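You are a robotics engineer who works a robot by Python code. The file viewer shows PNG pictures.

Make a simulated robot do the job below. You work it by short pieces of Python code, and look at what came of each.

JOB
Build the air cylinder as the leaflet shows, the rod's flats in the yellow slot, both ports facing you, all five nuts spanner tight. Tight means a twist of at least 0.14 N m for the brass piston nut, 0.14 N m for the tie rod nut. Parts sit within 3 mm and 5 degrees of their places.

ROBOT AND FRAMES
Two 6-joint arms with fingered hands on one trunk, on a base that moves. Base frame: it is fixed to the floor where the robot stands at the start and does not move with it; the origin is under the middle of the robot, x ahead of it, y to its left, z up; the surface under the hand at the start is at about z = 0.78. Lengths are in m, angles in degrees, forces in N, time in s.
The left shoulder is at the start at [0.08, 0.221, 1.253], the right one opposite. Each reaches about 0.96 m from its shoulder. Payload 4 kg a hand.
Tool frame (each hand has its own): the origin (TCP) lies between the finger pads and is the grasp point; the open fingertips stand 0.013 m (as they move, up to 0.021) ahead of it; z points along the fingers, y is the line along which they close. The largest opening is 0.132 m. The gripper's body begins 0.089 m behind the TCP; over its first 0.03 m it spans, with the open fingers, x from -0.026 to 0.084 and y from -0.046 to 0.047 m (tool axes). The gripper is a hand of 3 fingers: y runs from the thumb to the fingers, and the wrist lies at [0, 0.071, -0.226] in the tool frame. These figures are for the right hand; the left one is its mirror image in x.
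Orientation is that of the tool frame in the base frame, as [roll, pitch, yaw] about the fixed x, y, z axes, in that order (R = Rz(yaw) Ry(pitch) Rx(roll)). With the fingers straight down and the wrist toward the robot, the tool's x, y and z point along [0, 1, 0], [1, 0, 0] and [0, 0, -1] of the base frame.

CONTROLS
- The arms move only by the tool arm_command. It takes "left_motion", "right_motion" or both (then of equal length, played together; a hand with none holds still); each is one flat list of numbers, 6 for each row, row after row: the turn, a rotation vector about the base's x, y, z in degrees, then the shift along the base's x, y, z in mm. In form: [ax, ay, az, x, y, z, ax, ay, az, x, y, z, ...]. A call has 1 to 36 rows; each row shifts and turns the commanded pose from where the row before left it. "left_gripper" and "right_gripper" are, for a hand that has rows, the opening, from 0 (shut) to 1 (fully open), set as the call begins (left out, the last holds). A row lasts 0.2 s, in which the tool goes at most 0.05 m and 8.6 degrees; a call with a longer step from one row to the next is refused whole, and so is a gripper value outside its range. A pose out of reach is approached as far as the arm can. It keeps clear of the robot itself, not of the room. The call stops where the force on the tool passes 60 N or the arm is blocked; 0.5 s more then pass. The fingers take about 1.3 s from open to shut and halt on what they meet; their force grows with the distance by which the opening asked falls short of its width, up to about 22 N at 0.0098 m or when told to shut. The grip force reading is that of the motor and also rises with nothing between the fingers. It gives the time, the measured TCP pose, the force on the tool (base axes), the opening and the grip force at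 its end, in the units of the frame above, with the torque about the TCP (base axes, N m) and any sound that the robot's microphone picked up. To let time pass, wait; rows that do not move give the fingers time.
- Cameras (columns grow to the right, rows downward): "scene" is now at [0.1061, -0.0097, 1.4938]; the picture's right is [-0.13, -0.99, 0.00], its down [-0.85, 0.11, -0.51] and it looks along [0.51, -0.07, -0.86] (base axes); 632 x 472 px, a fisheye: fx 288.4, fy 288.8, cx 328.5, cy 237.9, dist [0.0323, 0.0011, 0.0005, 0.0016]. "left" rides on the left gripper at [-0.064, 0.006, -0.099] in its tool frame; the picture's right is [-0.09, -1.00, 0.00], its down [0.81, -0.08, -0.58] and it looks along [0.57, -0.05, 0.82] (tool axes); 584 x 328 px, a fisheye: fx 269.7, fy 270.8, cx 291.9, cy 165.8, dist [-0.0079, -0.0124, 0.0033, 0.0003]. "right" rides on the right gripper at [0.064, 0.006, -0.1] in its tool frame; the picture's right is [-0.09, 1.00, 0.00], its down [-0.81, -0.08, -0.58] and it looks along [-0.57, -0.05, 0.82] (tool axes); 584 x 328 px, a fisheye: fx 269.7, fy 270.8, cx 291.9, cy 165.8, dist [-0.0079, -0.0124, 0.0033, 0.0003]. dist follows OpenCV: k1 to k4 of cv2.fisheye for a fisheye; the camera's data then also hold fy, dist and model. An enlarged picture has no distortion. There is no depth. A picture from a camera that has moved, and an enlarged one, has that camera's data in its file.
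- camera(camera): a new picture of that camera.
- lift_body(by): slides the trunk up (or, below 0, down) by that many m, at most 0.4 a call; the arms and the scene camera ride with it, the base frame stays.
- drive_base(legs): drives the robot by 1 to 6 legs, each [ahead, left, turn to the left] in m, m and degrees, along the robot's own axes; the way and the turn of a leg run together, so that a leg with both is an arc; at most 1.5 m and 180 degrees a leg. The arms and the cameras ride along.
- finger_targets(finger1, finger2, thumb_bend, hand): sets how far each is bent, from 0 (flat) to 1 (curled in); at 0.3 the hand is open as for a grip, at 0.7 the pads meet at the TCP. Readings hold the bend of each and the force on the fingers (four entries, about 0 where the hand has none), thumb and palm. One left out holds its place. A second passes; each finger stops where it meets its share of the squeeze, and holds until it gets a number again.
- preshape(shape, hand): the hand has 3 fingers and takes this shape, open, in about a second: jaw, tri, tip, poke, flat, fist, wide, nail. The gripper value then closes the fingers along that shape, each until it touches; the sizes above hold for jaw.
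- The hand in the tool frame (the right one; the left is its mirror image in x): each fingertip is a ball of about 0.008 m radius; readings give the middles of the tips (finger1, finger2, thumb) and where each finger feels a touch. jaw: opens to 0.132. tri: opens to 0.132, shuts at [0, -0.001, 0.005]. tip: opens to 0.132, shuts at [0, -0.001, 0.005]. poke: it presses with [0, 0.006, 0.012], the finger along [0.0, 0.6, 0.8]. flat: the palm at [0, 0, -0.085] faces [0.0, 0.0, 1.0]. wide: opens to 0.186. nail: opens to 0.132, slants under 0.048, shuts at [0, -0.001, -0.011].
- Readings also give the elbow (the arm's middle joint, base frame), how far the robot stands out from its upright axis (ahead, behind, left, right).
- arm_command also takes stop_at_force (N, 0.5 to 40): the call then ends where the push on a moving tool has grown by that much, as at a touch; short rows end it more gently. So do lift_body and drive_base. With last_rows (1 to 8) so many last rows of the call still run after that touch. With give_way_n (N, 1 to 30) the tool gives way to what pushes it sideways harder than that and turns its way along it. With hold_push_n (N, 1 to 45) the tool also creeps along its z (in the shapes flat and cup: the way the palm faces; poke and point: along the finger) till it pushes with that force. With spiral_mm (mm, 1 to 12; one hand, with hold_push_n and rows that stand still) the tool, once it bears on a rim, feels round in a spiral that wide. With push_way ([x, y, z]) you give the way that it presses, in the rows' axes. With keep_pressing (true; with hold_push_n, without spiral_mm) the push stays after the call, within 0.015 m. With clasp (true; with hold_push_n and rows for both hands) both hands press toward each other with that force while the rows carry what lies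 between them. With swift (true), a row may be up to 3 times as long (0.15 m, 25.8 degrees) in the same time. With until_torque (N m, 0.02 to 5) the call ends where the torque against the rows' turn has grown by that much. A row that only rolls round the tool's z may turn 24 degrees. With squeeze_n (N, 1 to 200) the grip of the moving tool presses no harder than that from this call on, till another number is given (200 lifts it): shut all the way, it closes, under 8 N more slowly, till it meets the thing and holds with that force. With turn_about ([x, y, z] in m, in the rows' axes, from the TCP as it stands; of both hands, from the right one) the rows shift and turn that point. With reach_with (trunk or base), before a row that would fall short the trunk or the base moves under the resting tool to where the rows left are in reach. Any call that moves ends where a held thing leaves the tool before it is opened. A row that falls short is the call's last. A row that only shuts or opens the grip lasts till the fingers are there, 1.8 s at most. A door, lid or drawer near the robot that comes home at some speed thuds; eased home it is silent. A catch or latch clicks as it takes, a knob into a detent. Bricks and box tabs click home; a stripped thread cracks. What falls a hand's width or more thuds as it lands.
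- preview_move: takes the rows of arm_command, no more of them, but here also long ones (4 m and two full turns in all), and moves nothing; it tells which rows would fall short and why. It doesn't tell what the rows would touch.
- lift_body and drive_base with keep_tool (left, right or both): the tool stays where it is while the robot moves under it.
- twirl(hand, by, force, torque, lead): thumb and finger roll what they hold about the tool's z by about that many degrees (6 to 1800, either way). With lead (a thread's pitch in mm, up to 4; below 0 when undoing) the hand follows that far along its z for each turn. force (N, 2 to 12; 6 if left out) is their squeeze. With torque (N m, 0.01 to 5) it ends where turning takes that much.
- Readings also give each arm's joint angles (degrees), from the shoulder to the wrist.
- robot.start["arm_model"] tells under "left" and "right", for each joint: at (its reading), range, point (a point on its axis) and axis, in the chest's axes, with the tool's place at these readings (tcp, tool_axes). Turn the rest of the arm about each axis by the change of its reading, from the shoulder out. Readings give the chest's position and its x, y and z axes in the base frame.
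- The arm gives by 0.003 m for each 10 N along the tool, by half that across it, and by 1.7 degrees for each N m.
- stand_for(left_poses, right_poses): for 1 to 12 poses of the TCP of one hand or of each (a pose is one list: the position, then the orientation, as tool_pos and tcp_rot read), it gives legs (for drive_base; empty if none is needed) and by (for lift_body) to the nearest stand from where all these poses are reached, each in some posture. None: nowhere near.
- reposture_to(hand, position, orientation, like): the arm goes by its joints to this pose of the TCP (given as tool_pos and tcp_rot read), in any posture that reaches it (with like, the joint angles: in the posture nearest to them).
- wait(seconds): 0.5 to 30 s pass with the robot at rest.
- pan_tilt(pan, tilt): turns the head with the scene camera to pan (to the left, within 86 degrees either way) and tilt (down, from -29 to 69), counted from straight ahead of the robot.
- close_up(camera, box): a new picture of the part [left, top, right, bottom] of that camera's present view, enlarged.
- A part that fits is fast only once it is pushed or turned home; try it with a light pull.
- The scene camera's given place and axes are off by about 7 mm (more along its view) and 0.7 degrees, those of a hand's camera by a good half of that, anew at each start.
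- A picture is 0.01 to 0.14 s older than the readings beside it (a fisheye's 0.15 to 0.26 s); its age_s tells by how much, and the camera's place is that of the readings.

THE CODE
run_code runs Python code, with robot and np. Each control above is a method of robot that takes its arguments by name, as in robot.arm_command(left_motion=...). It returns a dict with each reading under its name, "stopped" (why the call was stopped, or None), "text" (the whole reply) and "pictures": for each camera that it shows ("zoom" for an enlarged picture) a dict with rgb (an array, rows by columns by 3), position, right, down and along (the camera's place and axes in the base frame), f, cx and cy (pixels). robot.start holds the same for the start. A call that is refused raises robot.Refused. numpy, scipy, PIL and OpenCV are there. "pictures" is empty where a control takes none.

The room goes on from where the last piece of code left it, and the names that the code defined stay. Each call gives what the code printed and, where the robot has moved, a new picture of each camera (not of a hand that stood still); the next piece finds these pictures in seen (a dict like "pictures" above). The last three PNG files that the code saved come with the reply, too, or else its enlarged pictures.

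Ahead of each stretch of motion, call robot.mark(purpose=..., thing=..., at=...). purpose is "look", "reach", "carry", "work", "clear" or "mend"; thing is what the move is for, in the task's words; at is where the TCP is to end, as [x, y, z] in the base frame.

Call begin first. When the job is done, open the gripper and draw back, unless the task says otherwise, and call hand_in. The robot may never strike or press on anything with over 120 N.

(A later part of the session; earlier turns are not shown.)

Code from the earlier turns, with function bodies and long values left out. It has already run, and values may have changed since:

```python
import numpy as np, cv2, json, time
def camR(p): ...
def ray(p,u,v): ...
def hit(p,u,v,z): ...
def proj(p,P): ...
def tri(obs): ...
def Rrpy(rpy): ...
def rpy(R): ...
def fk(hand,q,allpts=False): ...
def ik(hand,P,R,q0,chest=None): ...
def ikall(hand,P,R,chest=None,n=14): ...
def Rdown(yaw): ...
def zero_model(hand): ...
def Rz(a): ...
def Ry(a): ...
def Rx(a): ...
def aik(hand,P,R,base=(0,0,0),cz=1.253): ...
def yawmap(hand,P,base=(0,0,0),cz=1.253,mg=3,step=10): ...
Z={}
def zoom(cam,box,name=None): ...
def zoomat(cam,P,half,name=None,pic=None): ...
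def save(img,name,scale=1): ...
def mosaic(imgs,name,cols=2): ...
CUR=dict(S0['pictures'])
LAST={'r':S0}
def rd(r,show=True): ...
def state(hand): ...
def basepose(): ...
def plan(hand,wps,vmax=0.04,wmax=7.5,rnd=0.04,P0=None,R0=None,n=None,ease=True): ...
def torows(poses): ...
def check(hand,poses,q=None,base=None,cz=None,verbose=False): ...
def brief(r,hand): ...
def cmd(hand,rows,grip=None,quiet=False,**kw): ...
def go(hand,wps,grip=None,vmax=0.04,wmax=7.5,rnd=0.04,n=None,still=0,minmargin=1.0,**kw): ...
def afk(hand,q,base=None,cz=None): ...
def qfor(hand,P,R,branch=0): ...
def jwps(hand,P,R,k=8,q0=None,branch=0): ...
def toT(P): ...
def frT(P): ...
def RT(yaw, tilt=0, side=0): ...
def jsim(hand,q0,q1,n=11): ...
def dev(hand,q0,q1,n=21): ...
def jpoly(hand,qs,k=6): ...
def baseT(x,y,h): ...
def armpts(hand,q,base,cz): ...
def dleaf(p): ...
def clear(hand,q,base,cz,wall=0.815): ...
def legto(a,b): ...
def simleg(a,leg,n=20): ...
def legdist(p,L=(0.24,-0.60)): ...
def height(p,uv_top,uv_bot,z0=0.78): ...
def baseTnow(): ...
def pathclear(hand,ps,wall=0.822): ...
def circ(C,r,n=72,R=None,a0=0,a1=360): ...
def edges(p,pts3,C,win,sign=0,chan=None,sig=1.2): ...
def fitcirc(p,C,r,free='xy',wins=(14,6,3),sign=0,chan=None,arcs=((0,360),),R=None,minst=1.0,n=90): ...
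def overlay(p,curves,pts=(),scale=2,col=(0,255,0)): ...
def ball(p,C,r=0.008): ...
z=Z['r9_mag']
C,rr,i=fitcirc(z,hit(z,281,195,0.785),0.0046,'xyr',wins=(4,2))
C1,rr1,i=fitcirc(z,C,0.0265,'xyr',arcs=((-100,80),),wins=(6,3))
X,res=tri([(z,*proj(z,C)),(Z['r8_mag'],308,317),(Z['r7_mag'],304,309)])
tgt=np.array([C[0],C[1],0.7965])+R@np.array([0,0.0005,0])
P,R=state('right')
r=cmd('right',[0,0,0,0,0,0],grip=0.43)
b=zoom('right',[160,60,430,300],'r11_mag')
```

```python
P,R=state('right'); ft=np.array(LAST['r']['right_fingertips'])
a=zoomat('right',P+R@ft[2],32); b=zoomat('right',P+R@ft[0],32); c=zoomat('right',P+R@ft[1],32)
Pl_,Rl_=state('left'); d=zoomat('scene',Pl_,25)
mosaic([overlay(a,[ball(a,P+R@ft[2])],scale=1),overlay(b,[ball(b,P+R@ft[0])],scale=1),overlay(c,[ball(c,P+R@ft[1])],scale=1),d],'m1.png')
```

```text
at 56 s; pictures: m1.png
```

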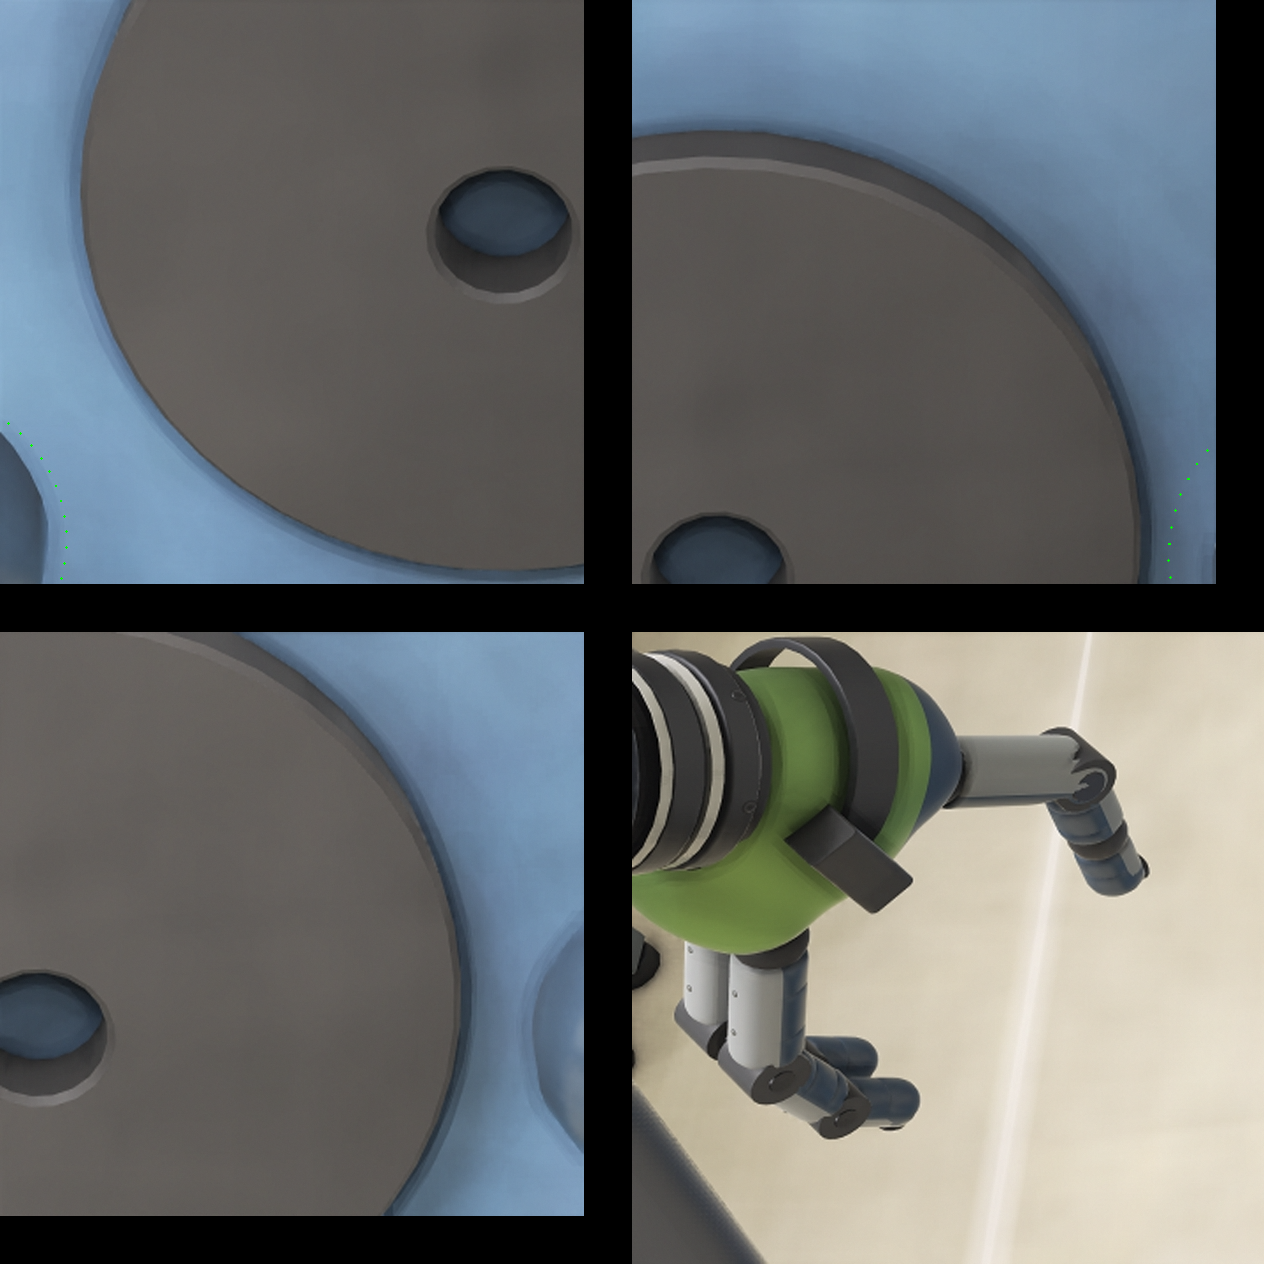

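```python
CURT={}
def pic(cam):
    key=(LAST['r']['clock'],)
    if CURT.get(cam)!=key:
        r=robot.camera(camera=cam); CUR[cam]=r['pictures'][cam]; CURT[cam]=key
    return CUR[cam]
def zoomat(cam,P,half,name=None):
    p=pic(cam); u,v=proj(p,P); H,W=p['rgb'].shape[:2]
    hu=min(half,u,W-u); hv=min(half,v,H-v)
    if hu<1 or hv<1: raise RuntimeError('out of view %s %s'%(u,v))
    if hu<half and hv<half: hu=hv=max(hu,hv) if False else min(hu,hv)
    z=zoom(cam,[u-hu,v-hv,u+hu,v+hv],name); 
    if cam!='scene': z['tool']=state(cam)
    return z
P,R=state('right'); ft=np.array(LAST['r']['right_fingertips'])
a=zoomat('right',P+R@ft[2],32); b=zoomat('right',P+R@ft[0],32); c=zoomat('right',P+R@ft[1],32)
mosaic([overlay(a,[ball(a,P+R@ft[2])],scale=1),overlay(b,[ball(b,P+R@ft[0])],scale=1),overlay(c,[ball(c,P+R@ft[1])],scale=1)],'m1.png')
```

```text
at 56 s; pictures: m1.png
```

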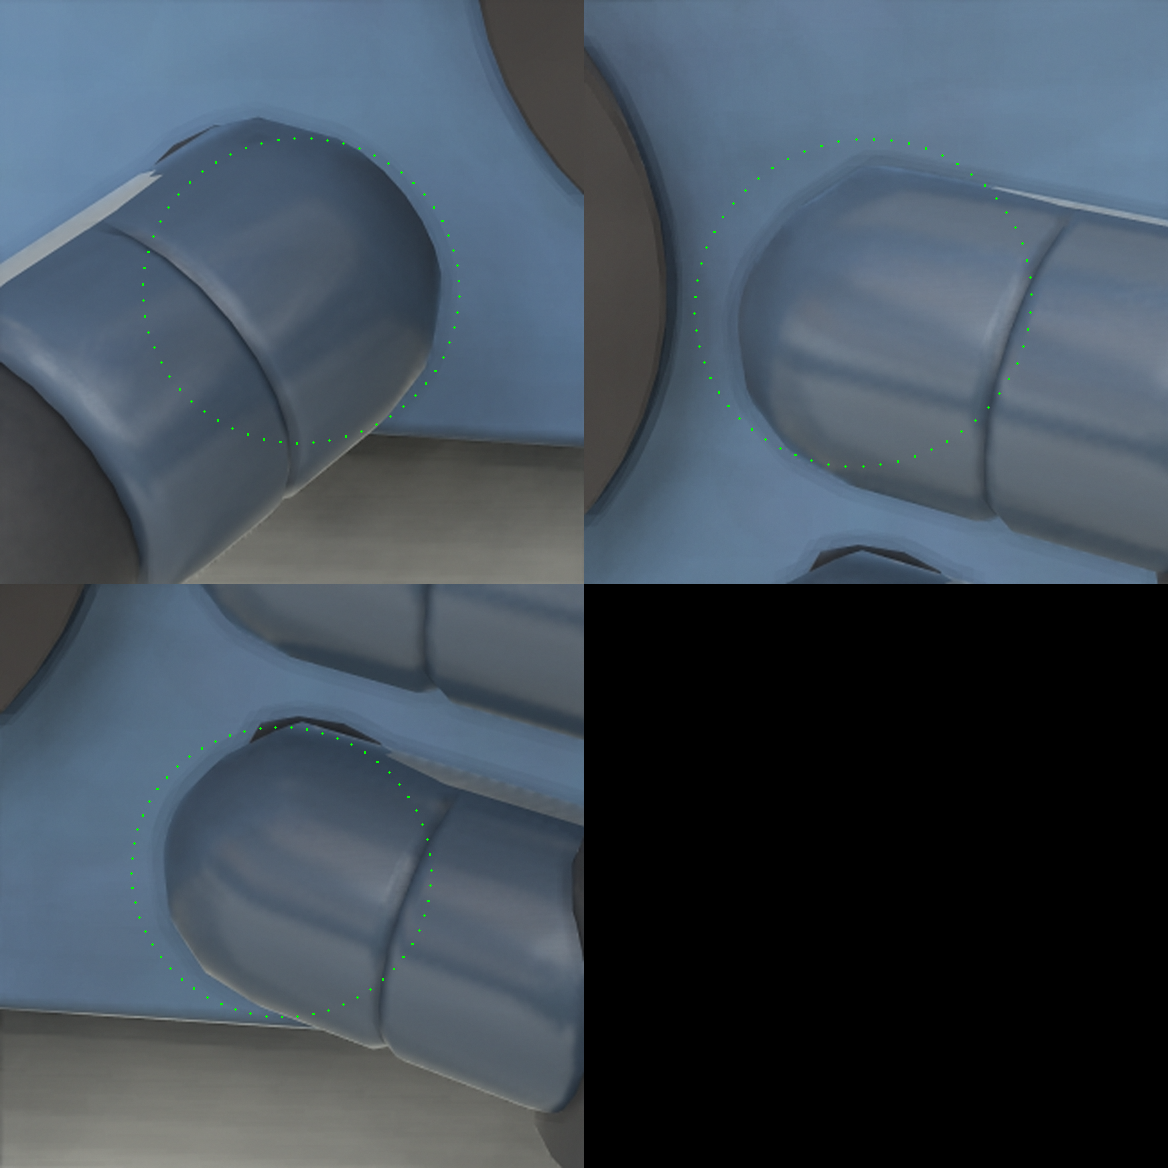

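```python
z=zoomat('right',frT([0.758,-0.5066,0.785]),60)
C,rr,i=fitcirc(z,frT([0.758,-0.5066,0.785]),0.0045,'xyr',wins=(12,4,2)); print(toT(C),rr,i)
robot.mark(purpose='reach',thing='magnet disc',at=[float(C[0]),float(C[1]),0.787])
r=go('right',[(np.array([C[0],C[1],0.800]),RT(190))],vmax=0.005,grip=0.50,still=2); print(r['right_fingertips'],r['right_bend'])
r=cmd('right',[0,0,0,0,0,0]*8,hold_push_n=3); print(r['right_fingertips'],r['right_bend'])
z=zoomat('right',C,105); save(z,'m1.png',1.5)
```

```text
[ 0.7576 -0.5059  0.785 ] 0.004434758715060759 {'rms': 0.22, 'n': 90, 'inl': 90}
t 57.0 stopped: None | right pos [0.685, -0.6014, 0.7982] rot [-179.9, 0.0, -177.8] F [-0.7, 0.6, -1.3] M [-0.01, 0.0, -0.03] open 0.0655 grip 0.0 ff [0.1, 0.0, 0.0, 0.0, 0.1, 0.1] q [8.9, 14.9, 0.0, 45.0, -12.2, -98.0, -16.7]
   > left_mean force: [0.26, -0.15, -0.15]
   > right_mean force: [-0.61, -0.03, -0.1]
   > right joints allow a turn about the tool's z of: [190.0, -140.0]
   > stops so far: 1
[[0.0128, 0.0414, 0.0001], [-0.0116, 0.0395, 0.0015], [0.0001, -0.0423, -0.0001]] [0.51, 0.51, 0.48]
t 59.0 stopped: None | right pos [0.6851, -0.5994, 0.793] rot [-179.9, 0.0, -177.8] F [0.1, -0.5, -0.4] M [0.02, 0.01, 0.01] open 0.0655 grip 0.1 ff [0.0, 0.0, 0.0, 0.0, 0.0, 0.0] q [8.8, 16.2, 0.0, 41.5, -12.1, -95.9, -16.1]
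   > left_mean force: [0.0, 0.05, 0.1]
   > right_mean force: [-0.07, -0.05, -0.15]
   > right joints allow a turn about the tool's z of: [190.0, -140.0]
   > stops so far: 1
[[0.0128, 0.0414, 0.0001], [-0.0116, 0.0395, 0.0015], [0.0001, -0.0423, -0.0001]] [0.51, 0.51, 0.48]
at 59 s; pictures: scene, right, m1.png
```

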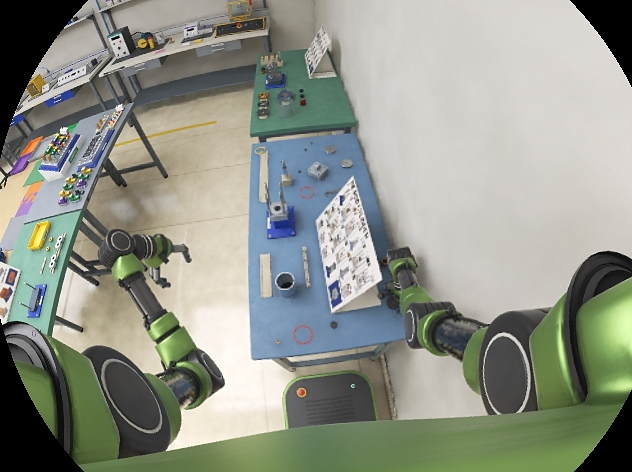

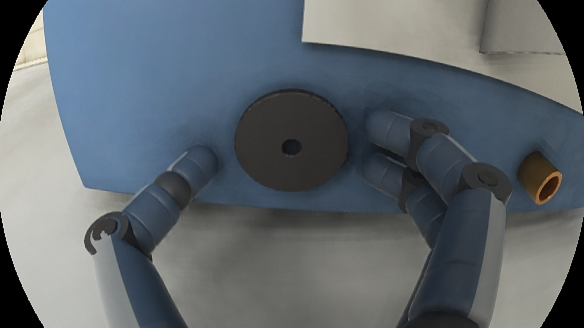

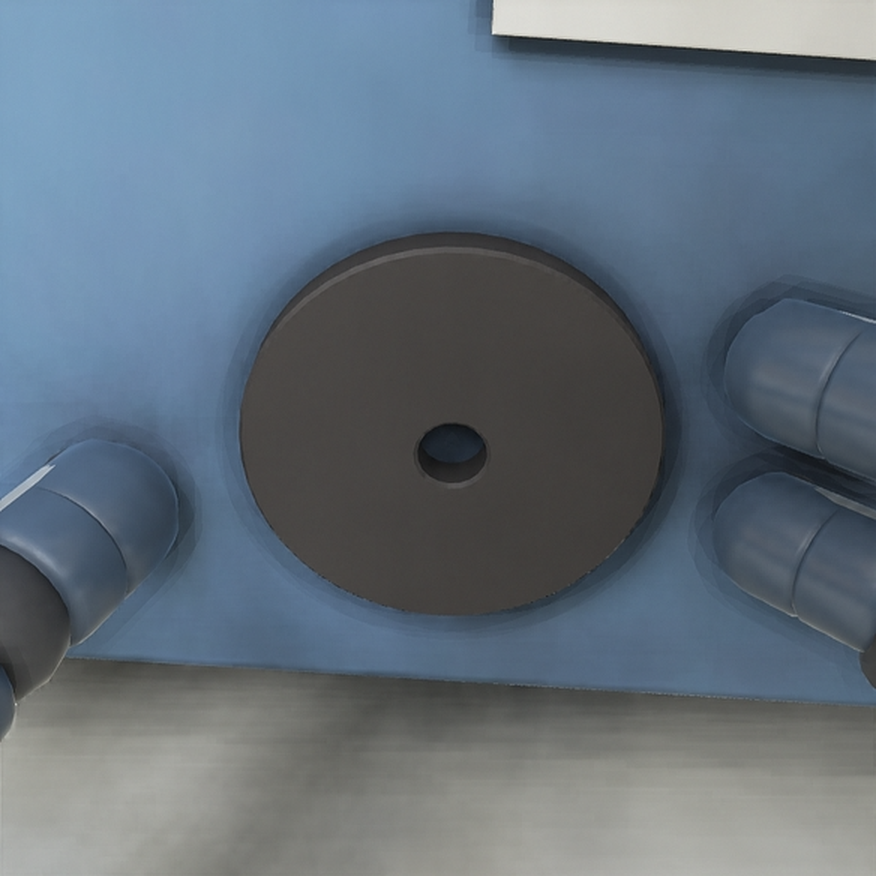

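```python
r=cmd('right',[0,0,0,0,0,-2]+[0,0,0,0,0,0]*6,hold_push_n=4); print(r['right_fingertips'],r['right_bend'])
if r['right_mean force'][2]>2:
    r=cmd('right',[0,0,0,0,0,0]*9,grip=0.0,squeeze_n=6,hold_push_n=4); print(r['right_fingertips'],r['right_bend'])
z=zoomat('right',C,105); save(z,'m1.png',1.5)
```

```text
t 60.5 stopped: None | right pos [0.6861, -0.6011, 0.7917] rot [180.0, -0.1, -177.2] F [-0.1, -1.4, 5.5] M [-0.1, -0.03, 0.0] open 0.0663 grip 0.1 ff [0.7, 0.8, 0.1, 0.0, 3.6, 0.0] q [8.8, 16.5, 0.0, 40.8, -12.4, -95.5, -16.4]
   > left_mean force: [0.07, 0.2, 0.11]
   > right_mean force: [0.07, -0.71, 5.94]
   > right_touch: [[0.0121, 0.0425, 0.0113], [-0.0119, 0.0417, 0.011], [0.0003, -0.0449, 0.0112]]
   > right joints allow a turn about the tool's z of: [190.0, -140.0]
   > stops so far: 1
[[0.0119, 0.0422, 0.0007], [-0.0116, 0.0395, 0.0015], [0.0001, -0.0423, 0.001]] [0.5, 0.5, 0.48]
t 63.0 stopped: None | right pos [0.6857, -0.6, 0.7905] rot [179.9, -0.1, -177.2] F [0.1, 0.0, -1.0] M [-0.01, -0.02, -0.02] open 0.0 grip 1.6 ff [0.1, 0.0, 0.0, 0.0, 0.0, 0.1] q [8.8, 16.5, 0.0, 40.7, -12.4, -95.3, -16.4]
   > left_mean force: [-0.1, -0.03, 0.14]
   > right_mean force: [0.01, 0.03, -0.05]
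   > right joints allow a turn about the tool's z of: [190.0, -140.0]
   > stops so far: 1
[[0.0133, 0.0084, -0.0103], [-0.012, 0.008, -0.0104], [-0.0004, -0.0089, -0.0118]] [0.74, 0.74, 0.59]
at 63 s; pictures: scene, right, m1.png
```

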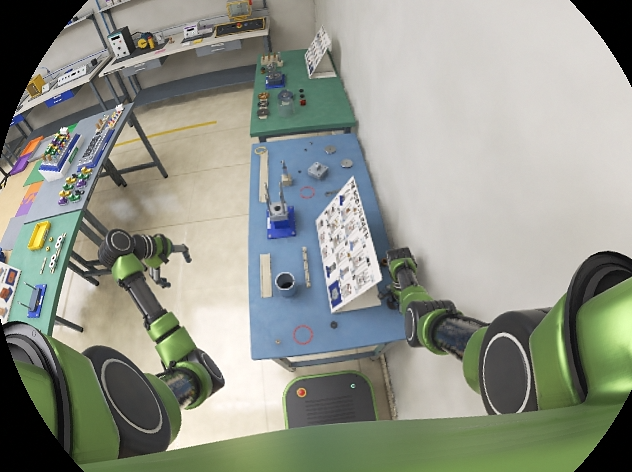

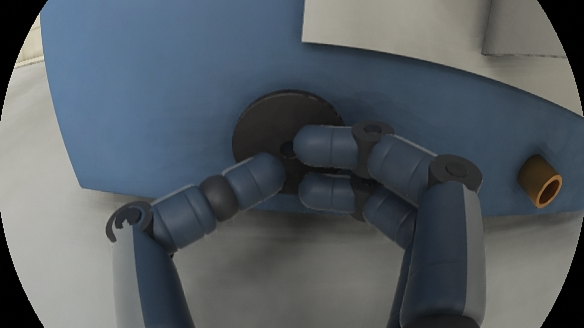

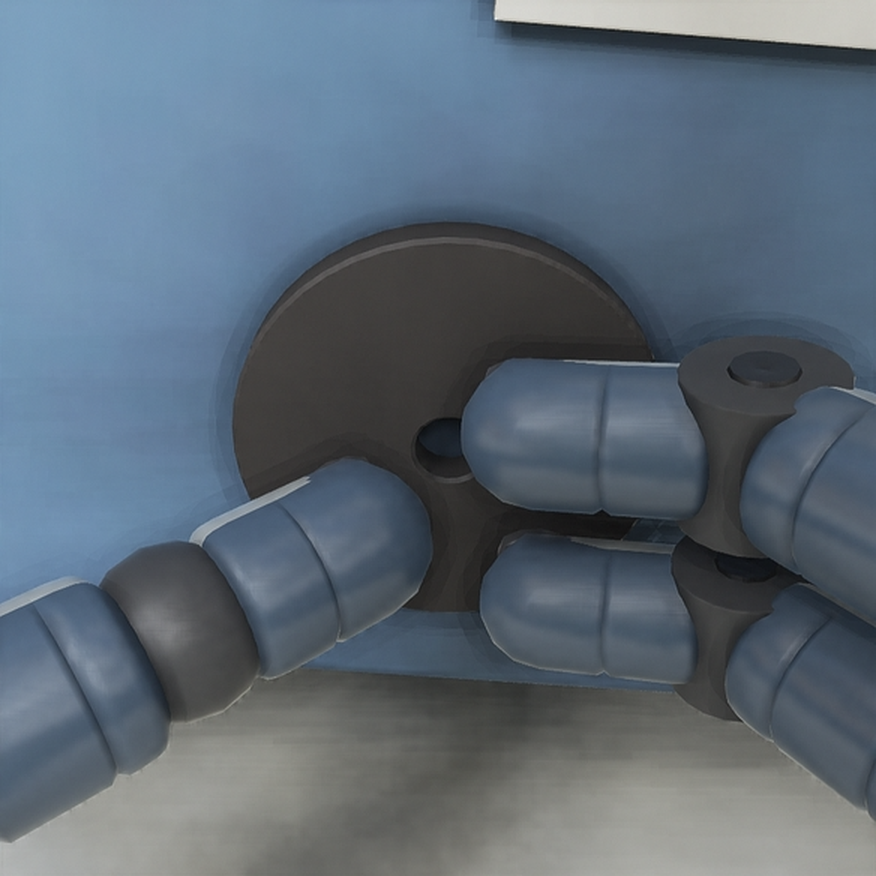

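```python
robot.mark(purpose='mend',thing='magnet disc, grip anew with the tips pressed on the bench',at=[float(C[0]),float(C[1]),0.793])
r=cmd('right',[0,0,0,0,0,7,0,0,0,0,0,8],squeeze_n=200,quiet=True)
r=rd(robot.preshape(shape='jaw',hand='right'))
r=cmd('right',[0,0,0,0,0,0],grip=0.47,quiet=True); print(r['right_fingertips'])
z=zoomat('right',C,60); C,rr,i=fitcirc(z,C,0.0045,'xyr',wins=(25,8,4,2)); print(toT(C),rr,i)
r=go('right',[(np.array([C[0],C[1],0.7945]),RT(190))],vmax=0.005,quiet=True)
r=cmd('right',[0,0,0,0,0,0]*6,hold_push_n=7); print(r['right_fingertips'],r['right_bend'])
if r['right_mean force'][2]>3:
    r=cmd('right',[0,0,0,0,0,0]*6,grip=0.0,squeeze_n=10,hold_push_n=7); print(r['right_fingertips'],r['right_bend'])
z=zoomat('right',C,105); save(z,'m1.png',1.5)
```

```text
t 65.2 stopped: None
[[0.0125, 0.0384, 0.0052], [-0.0117, 0.0389, 0.0049], [0.0, -0.0402, 0.0042]]
[ 0.7567 -0.5059  0.785 ] 0.004417975258099055 {'rms': 0.24, 'n': 90, 'inl': 90}
t 69.8 stopped: None | right pos [0.6842, -0.5995, 0.7947] rot [180.0, 0.0, -177.7] F [0.3, -0.7, 6.1] M [0.09, -0.02, 0.02] open 0.0623 grip 0.0 ff [0.5, 3.8, 0.0, 0.0, 1.4, 0.1] q [8.5, 15.6, 0.0, 43.0, -12.0, -96.7, -16.0]
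   > left_mean force: [-0.16, -0.13, -0.22]
   > right_mean force: [-0.38, -1.32, 6.48]
   > right_touch: [[0.0119, 0.0411, 0.0149], [-0.0102, 0.0401, 0.0149], [-0.0002, -0.0428, 0.0144]]
   > right joints allow a turn about the tool's z of: [190.0, -140.0]
   > stops so far: 1
[[0.0114, 0.0405, 0.0049], [-0.012, 0.0394, 0.0043], [0.0, -0.0402, 0.0042]] [0.51, 0.51, 0.51]
t 71.4 stopped: None | right pos [0.6825, -0.599, 0.7951] rot [179.9, 0.1, -177.7] F [1.3, 0.3, 5.7] M [0.03, -0.05, -0.02] open 0.046 grip 5.1 ff [3.1, 3.6, 0.0, 0.1, 5.7, 0.0] q [8.5, 15.8, 0.0, 42.7, -11.9, -96.5, -15.9]
   > left_mean force: [-0.1, 0.09, -0.23]
   > right_mean force: [0.23, -0.12, 6.45]
   > right_touch: [[0.0104, 0.0276, 0.01], [-0.0098, 0.027, 0.0112], [0.0005, -0.027, 0.0093]]
   > right joints allow a turn about the tool's z of: [190.0, -140.0]
   > stops so far: 1
[[0.0114, 0.0305, 0.0047], [-0.0123, 0.0312, 0.0046], [0.0002, -0.0317, 0.004]] [0.57, 0.56, 0.56]
at 71 s; pictures: scene, right, m1.png
```

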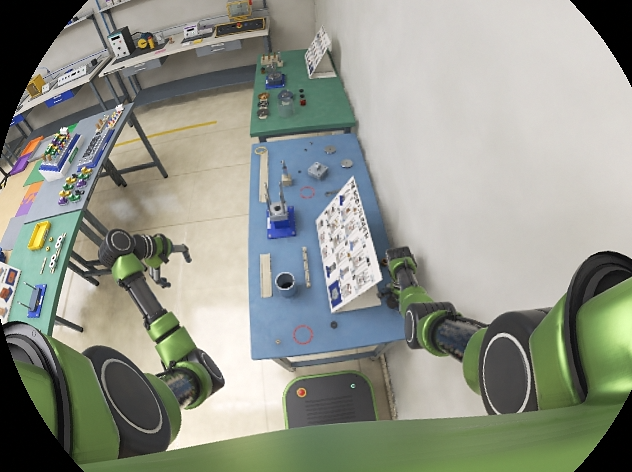

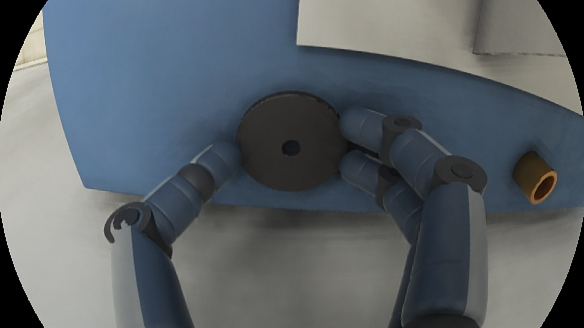

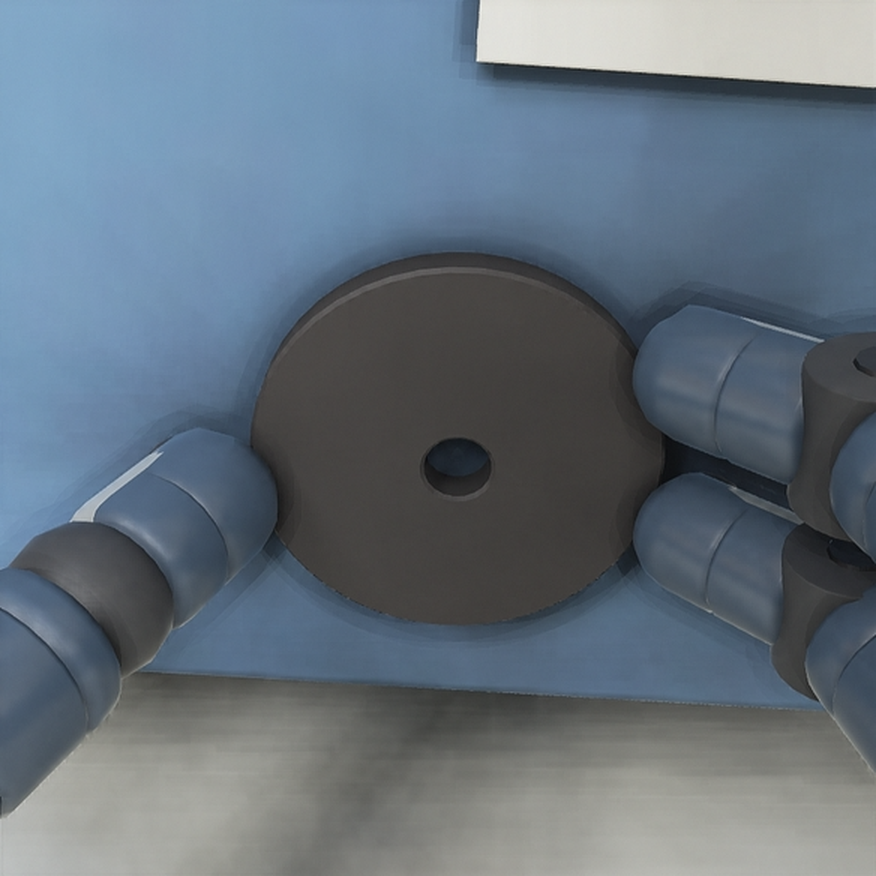

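```python
robot.mark(purpose='carry',thing='magnet disc',at=[0.6825,-0.599,0.803])
r=cmd('right',[0,0,0,0,0,1.0]*4+[0,0,0,0,0,2.0]*2+[0]*12); print(r['right_fingertips'],r['right_bend'])
z=zoomat('right',C,105); save(z,'m1.png',1.0)
```

```text
t 73.2 stopped: None | right pos [0.6837, -0.6, 0.8001] rot [-179.9, 0.0, -177.6] F [0.3, -0.3, 0.1] M [0.04, 0.0, -0.03] open 0.0364 grip 10.2 ff [3.3, 3.3, 0.0, 0.0, 6.4, 0.0] q [8.5, 14.5, 0.0, 45.9, -12.0, -98.6, -16.4]
   > left_mean force: [0.03, 0.15, 0.14]
   > right_mean force: [-0.04, 0.04, -0.58]
   > right_touch: [[0.0068, 0.025, 0.0143], [-0.0064, 0.0254, 0.0147], [-0.0025, -0.0263, 0.0133]]
   > right joints allow a turn about the tool's z of: [190.0, -150.0]
   > stops so far: 1
[[0.0122, 0.0262, 0.0048], [-0.0127, 0.0264, 0.0059], [0.0003, -0.0249, 0.0039]] [0.59, 0.59, 0.59]
at 73 s; pictures: scene, right, m1.png
```

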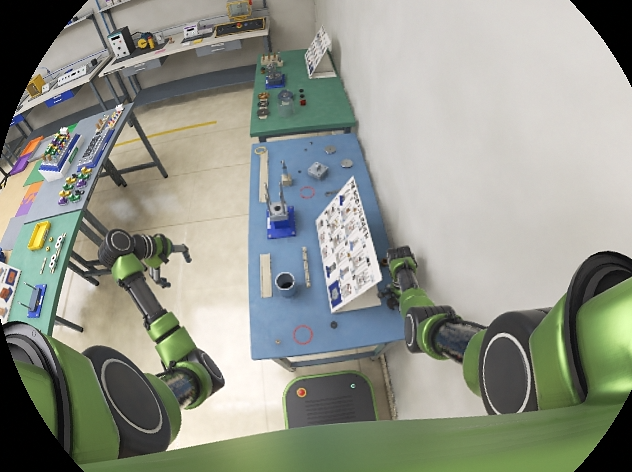

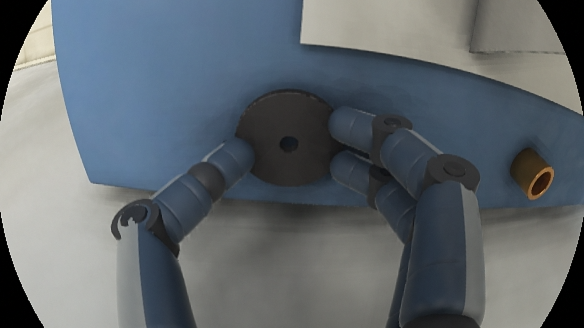

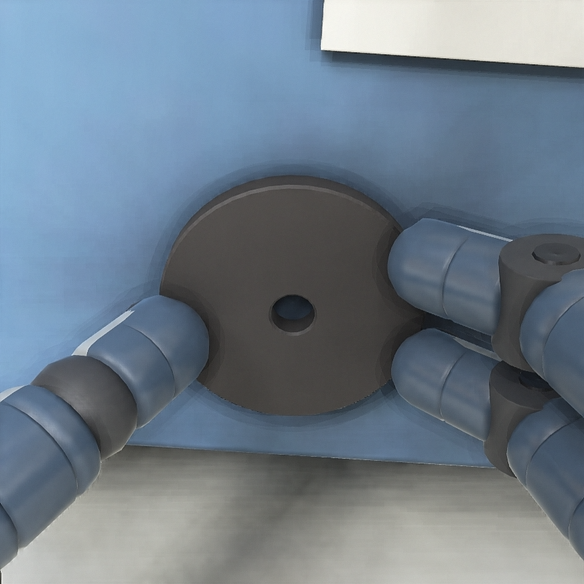

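```python
r=cmd('right',[0,0,0,0,0,2.0,0,0,0,0,0,3.0,0,0,0,0,0,3.0,0,0,0,0,0,2.0]+[0]*12)
P,R=state('right')
z=zoomat('right',P+R@np.array([0,0,0.013]),75)
Ch,rr,i=fitcirc(z,P+R@np.array([0,0.001,0.0125]),0.00443,'xy',wins=(20,8,4,2)); print(i)
Ch,rr,i=fitcirc(z,Ch,0.00443,'xyz',wins=(4,2)); print(R.T@(Ch-P),Ch[2],i)
save(overlay(z,[circ(Ch,0.00443),circ(Ch,0.0265)],scale=1),'m1.png')
b,cz=basepose()
for PT,psi in [([0.27,-0.52],150),([0.27,-0.52],170),([0.28,-0.51],130),([0.60,-0.59],250)]:
    for c in [1.582,1.50,1.45]:
        o=[x for x in aik('right',frT(PT+[0.796]),RT(psi),b,c) if x[0][5]<0]; print(PT,psi,c,*([np.round(o[0][0]),round(o[0][1])] if o else ['none']))
for c in [1.47,1.45,1.43]:
    o=[x for x in aik('right',frT([0.757,-0.336,0.807]),RT(190),b,c) if x[0][5]<0]; print('bush',c,*([np.round(o[0][0]),round(o[0][1]),clear('right',o[0][0],b,c,0.822)] if o else ['none']))
```

```text
t 74.5 stopped: None | right pos [0.6831, -0.601, 0.8114] rot [-179.9, 0.0, -177.6] F [1.2, 0.1, -0.6] M [0.02, 0.0, 0.0] open 0.0374 grip 9.9 ff [3.6, 3.5, 0.0, 0.0, 7.0, 0.0] q [8.6, 13.1, 0.0, 50.0, -12.2, -101.2, -17.1]
   > left_mean force: [-0.12, 0.38, -0.39]
   > right_mean force: [-0.12, -0.21, 0.07]
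   > right_touch: [[0.007, 0.0243, 0.0137], [-0.0073, 0.0249, 0.0147], [-0.0028, -0.0273, 0.0132]]
   > right joints allow a turn about the tool's z of: [190.0, -150.0]
   > stops so far: 1
{'rms': 0.26, 'n': 90, 'inl': 89}
[-0.0024  0.0004  0.0137] 0.7977422816875989 {'rms': 0.24, 'n': 90, 'inl': 90}
[0.27, -0.52] 150 1.582 none
[0.27, -0.52] 150 1.5 [-45.  36.   0.  25.  39. -77.  60.] 23
[0.27, -0.52] 150 1.45 [-45.  28.   0.  49.  38. -90.  70.] 25
[0.27, -0.52] 170 1.582 none
[0.27, -0.52] 170 1.5 none
[0.27, -0.52] 170 1.45 [-46.  34.   0.  39.  32. -97.  52.] 18
[0.28, -0.51] 130 1.582 none
[0.28, -0.51] 130 1.5 [-43.  27.   0.  41.  43. -72.  77.] 39
[0.28, -0.51] 130 1.45 [-43.  23.   0.  57.  41. -81.  85.] 34
[0.6, -0.59] 250 1.582 [-28.  -3.   0.  67. -26. -95. -37.] 20
[0.6, -0.59] 250 1.5 [ -28.   -9.    0.   88.  -27. -109.  -44.] 6
[0.6, -0.59] 250 1.45 [ -28.  -10.    0.   98.  -29. -116.  -48.] -1
bush 1.47 none
bush 1.45 [   6.   40.    0.   30.  -11. -108.  -16.] 7 leaf 0.019 wrist wall 0.016 wrist
bush 1.43 [   6.   37.    0.   39.  -12. -114.  -18.] 1 leaf 0.019 wrist wall 0.016 wrist
at 75 s; pictures: scene, right, m1.png
```

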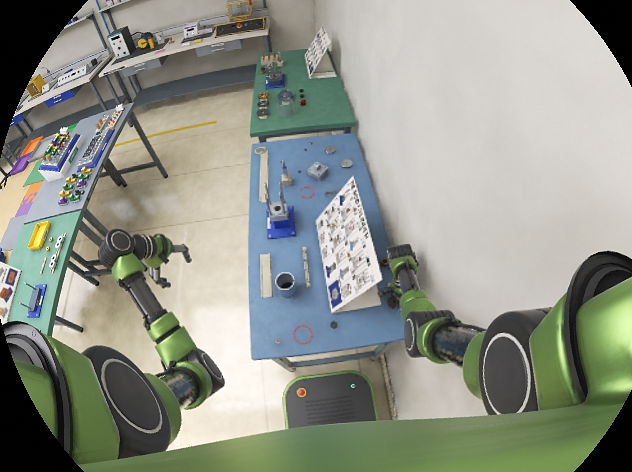

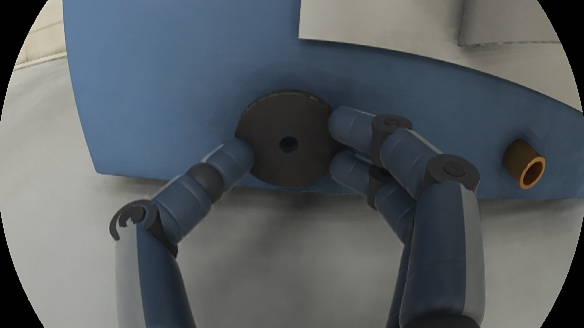

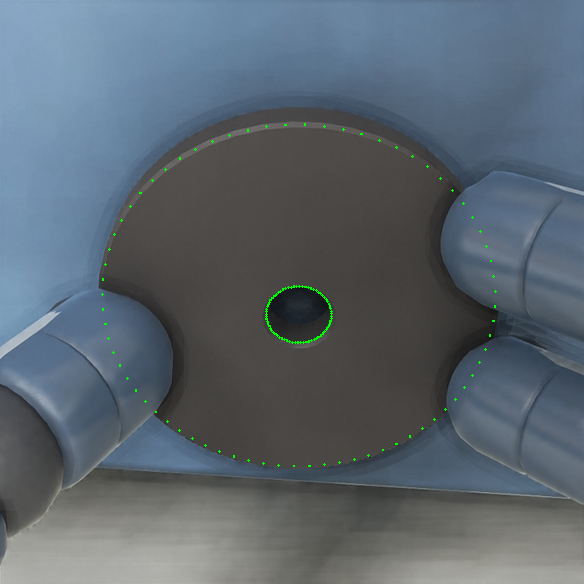

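```python
w=[(frT([0.756,-0.56,0.816]),RT(190,0,7)),(frT([0.742,-0.607,0.819]),RT(190,0,14)),(frT([0.60,-0.607,0.819]),RT(190,0,14)),(frT([0.50,-0.60,0.824]),RT(175,0,6)),(frT([0.42,-0.562,0.818]),RT(158))]
ps=plan('right',w,vmax=0.02,wmax=3.5,rnd=0.015); pathclear('right',ps)
b,cz=basepose()
for c in [1.55,1.5,1.45]: print(c,[ (np.round(x[0]),round(x[1])) for x in aik('right',*w[-1],b,c) if x[0][5]<0])
```

```text
[ 0.756 -0.507  0.811] [   9.   13.    0.   51.  -12. -102.  -17.] 13 leaf 0.017 wrist wall 0.017 wrist
[ 0.756 -0.516  0.812] [   9.   10.    0.   55.  -12. -102.  -18.] 13 leaf 0.017 wrist wall 0.017 wrist
[ 0.756 -0.535  0.814] [  10.    4.    0.   63.  -13. -102.  -19.] 13 leaf 0.017 wrist wall 0.017 wrist
[ 0.755 -0.555  0.816] [  11.   -1.    0.   70.  -13. -100.  -19.] 15 leaf 0.017 wrist wall 0.017 wrist
[ 0.752 -0.574  0.817] [ 11.  -6.   0.  76. -12. -98. -20.] 17 leaf 0.020 wrist wall 0.021 wrist
[ 0.746 -0.592  0.818] [ 11. -11.   0.  81. -12. -96. -19.] 19 leaf 0.034 wrist wall 0.026 wrist
[ 0.734 -0.606  0.819] [  9. -14.   0.  84. -11. -94. -18.] 21 leaf 0.046 wrist wall 0.038 wrist
[ 0.715 -0.607  0.819] [  5. -15.   0.  85.  -9. -94. -14.] 21 leaf 0.043 wrist wall 0.057 wrist
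[ 0.696 -0.607  0.819] [  1. -15.   0.  85.  -7. -95.  -9.] 20 leaf 0.042 wrist wall 0.076 wrist
[ 0.677 -0.607  0.819] [ -4. -15.   0.  85.  -5. -95.  -5.] 20 leaf 0.042 wrist wall 0.080 elbow
[ 0.657 -0.607  0.819] [ -8. -15.   0.  84.  -3. -96.  -1.] 19 leaf 0.039 wrist wall 0.075 elbow
[ 0.638 -0.607  0.819] [-13. -14.   0.  84.  -1. -96.   3.] 19 leaf 0.040 wrist wall 0.072 elbow
[ 0.619 -0.607  0.819] [-17. -14.   0.  83.   1. -96.   7.] 19 leaf 0.046 wrist wall 0.069 elbow
[ 0.6   -0.607  0.819] [-21. -13.   0.  83.   3. -96.  11.] 19 leaf 0.052 wrist wall 0.068 elbow
[ 0.58  -0.606  0.82 ] [-23. -11.   0.  81.   6. -97.  16.] 18 leaf 0.057 wrist wall 0.070 elbow
[ 0.561 -0.604  0.821] [-26.  -9.   0.  79.   9. -98.  21.] 17 leaf 0.062 wrist wall 0.075 elbow
[ 0.542 -0.603  0.822] [-28.  -7.   0.  77.  13. -99.  25.] 16 leaf 0.069 wrist wall 0.080 elbow
[ 0.523 -0.602  0.823] [-30.  -5.   0.  75.  16. -99.  29.] 16 leaf 0.077 wrist wall 0.087 elbow
[ 0.504 -0.6    0.824] [-31.  -2.   0.  73.  19. -98.  33.] 17 leaf 0.086 wrist wall 0.095 elbow
[ 0.487 -0.594  0.823] [-32.   0.   0.  70.  22. -98.  37.] 17 leaf 0.093 wrist wall 0.104 elbow
[ 0.472 -0.587  0.822] [-33.   3.   0.  66.  24. -96.  40.] 19 leaf 0.100 wrist wall 0.114 elbow
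[ 0.457 -0.58   0.821] [-33.   6.   0.  62.  27. -95.  43.] 20 leaf 0.107 wrist wall 0.124 elbow
[ 0.442 -0.573  0.82 ] [-34.   9.   0.  58.  29. -93.  45.] 22 leaf 0.115 wrist wall 0.135 elbow
[ 0.427 -0.566  0.819] [-34.  12.   0.  54.  31. -91.  47.] 24 leaf 0.123 wrist wall 0.146 elbow
[ 0.42  -0.562  0.818] [-35.  13.   0.  51.  32. -90.  48.] 25 leaf 0.126 wrist wall 0.152 elbow
1.55 [(array([-35.,  10.,   0.,  62.,  32., -96.,  52.]), 19)]
1.5 [(array([ -35.,    7.,    0.,   75.,   33., -104.,   58.]), 11)]
1.45 [(array([ -35.,    5.,    0.,   85.,   35., -111.,   63.]), 4)]
at 75 s; pictures: none, as the robot has not moved
```

```python
w=[(frT([0.756,-0.555,0.816]),RT(190,0,6)),(frT([0.742,-0.598,0.819]),RT(190,0,13)),(frT([0.60,-0.598,0.819]),RT(190,0,13)),(frT([0.50,-0.595,0.824]),RT(175,0,6)),(frT([0.41,-0.558,0.818]),RT(156))]
print(robot.preview_move(right_motion=torows(plan('right',w,vmax=0.022,wmax=3.8,rnd=0.015)))['text'].split('\n')[0])
robot.mark(purpose='carry',thing='magnet disc, to the open bench until step 7',at=[float(x) for x in frT([0.27,-0.52,0.799])])
r=go('right',w,vmax=0.022,wmax=3.8,rnd=0.015); print(toT(r['right_tool_pos']))
if not r['stopped']:
    r=rd(robot.lift_body(by=-0.125,keep_tool='right')); brief(r,'right'); print(r['chest position'],toT(r['right_tool_pos']))
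```

```text
every row is in reach
t 79.5 stopped: None | right pos [0.3331, -0.6052, 0.8184] rot [179.7, 0.2, 148.3] F [0.2, 0.2, -0.9] M [0.0, 0.0, 0.02] open 0.0374 grip 9.7 ff [3.4, 3.5, 0.1, 0.0, 6.7, 0.0] q [-35.4, 14.8, 0.0, 49.0, 33.1, -87.4, 50.6]
   > right_touch: [[0.0066, 0.025, 0.0141], [-0.0068, 0.025, 0.0143], [-0.0039, -0.0266, 0.0129]]
   > right joints allow a turn about the tool's z of: [100.0, -240.0]
   > stops so far: 1
[ 0.4092 -0.5565  0.8184]
t 82.2 stopped: None
t 82.2 stopped: None | right pos [0.3331, -0.6058, 0.8194] rot [179.7, -0.1, 148.3] F [0.0, 0.7, 0.3] M [0.04, 0.08, 0.04] open 0.0374 grip 10.1 ff [3.4, 3.4, 0.1, 0.0, 6.8, 0.1] q [-35.3, 6.7, 0.0, 82.1, 35.3, -108.2, 64.5]
   > right_touch: [[0.007, 0.0248, 0.0135], [-0.0067, 0.0247, 0.0143], [-0.0027, -0.0278, 0.013]]
   > stops so far: 1
[0.3335, -0.9689, 1.4581] [ 0.4093 -0.5571  0.8194]
at 82 s; pictures: scene, right, left
```

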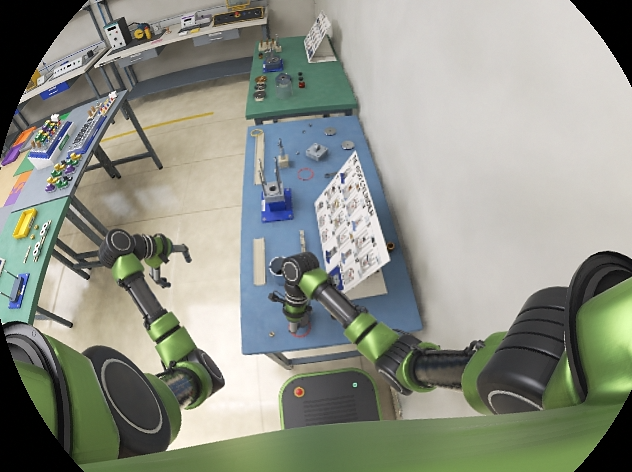

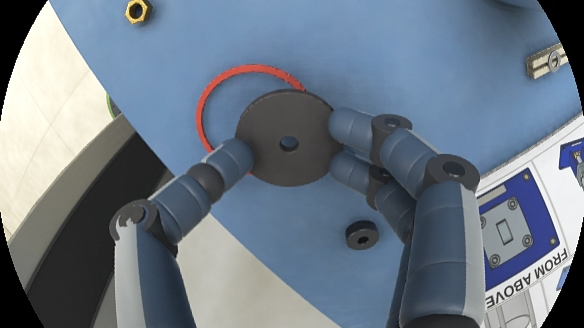

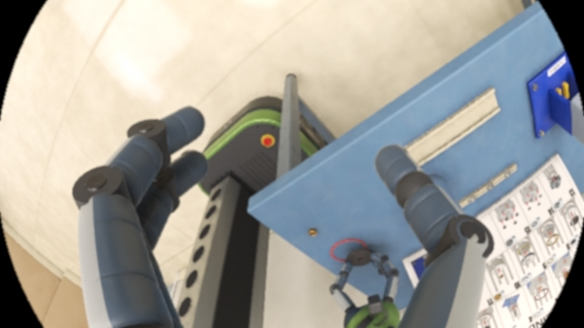

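```python
a=zoomat('right',frT([0.392,-0.58,0.782]),75,'r12_oring'); b=zoom('right',[110,0,165,40],'r12_brass'); c=zoomat('right',frT([0.51,-0.5575,0.786]),28,'r12_bump')
P,R=state('right'); d=zoomat('left',P+np.array([0,0,0.05]),55,'l12_hand')
mosaic([a,b,c,d],'m1.png')
w=[(frT([0.33,-0.53,0.815]),RT(152)),(frT([0.268,-0.515,0.812]),RT(150)),(frT([0.266,-0.515,0.803]),RT(150))]
r=go('right',w,vmax=0.022,wmax=3.8,rnd=0.012)
if not r['stopped']:
    r=cmd('right',[0,0,0,0,0,-1.2]*8,stop_at_force=2.0); print(toT(r['right_tool_pos']))
```

```text
t 84.5 stopped: None | right pos [0.195, -0.545, 0.8011] rot [-179.9, 0.4, 142.7] F [-0.5, 0.9, -1.2] M [0.04, 0.01, 0.0] open 0.0374 grip 10.1 ff [3.4, 3.4, 0.0, 0.0, 6.5, 0.1] q [-44.8, 30.2, 0.0, 44.8, 38.3, -88.6, 68.6]
   > right_touch: [[0.0076, 0.025, 0.014], [-0.0073, 0.0251, 0.0138], [-0.0026, -0.0268, 0.0128]]
   > right joints allow a turn about the tool's z of: [90.0, -30.0]
   > stops so far: 1
t 86.0 stopped: stopped in row 5 (right hand): the force on the tool changed by as much as was asked; the commanded pose now lies on the row's line, as far along as the tool got | right pos [0.1956, -0.546, 0.7973] rot [-180.0, 0.3, 142.6] F [0.1, -0.2, -0.6] M [0.0, -0.01, 0.0] open 0.0378 grip 10.0 ff [3.8, 3.7, 0.0, 0.0, 7.0, 0.0] q [-44.8, 30.5, 0.0, 43.8, 38.3, -87.9, 68.2]
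   > right_touch: [[0.0065, 0.0236, 0.0127], [-0.0067, 0.0249, 0.0132], [-0.0031, -0.0261, 0.0123]]
   > right joints allow a turn about the tool's z of: [90.0, -30.0]
   > stops so far: 1
   > stopped in row 5 (right hand): the force on the tool changed by as much as was asked; the commanded pose now lies on the row's line, as far along as the tool got
[ 0.2652 -0.5158  0.7973]
at 86 s; pictures: scene, right, m1.png
```

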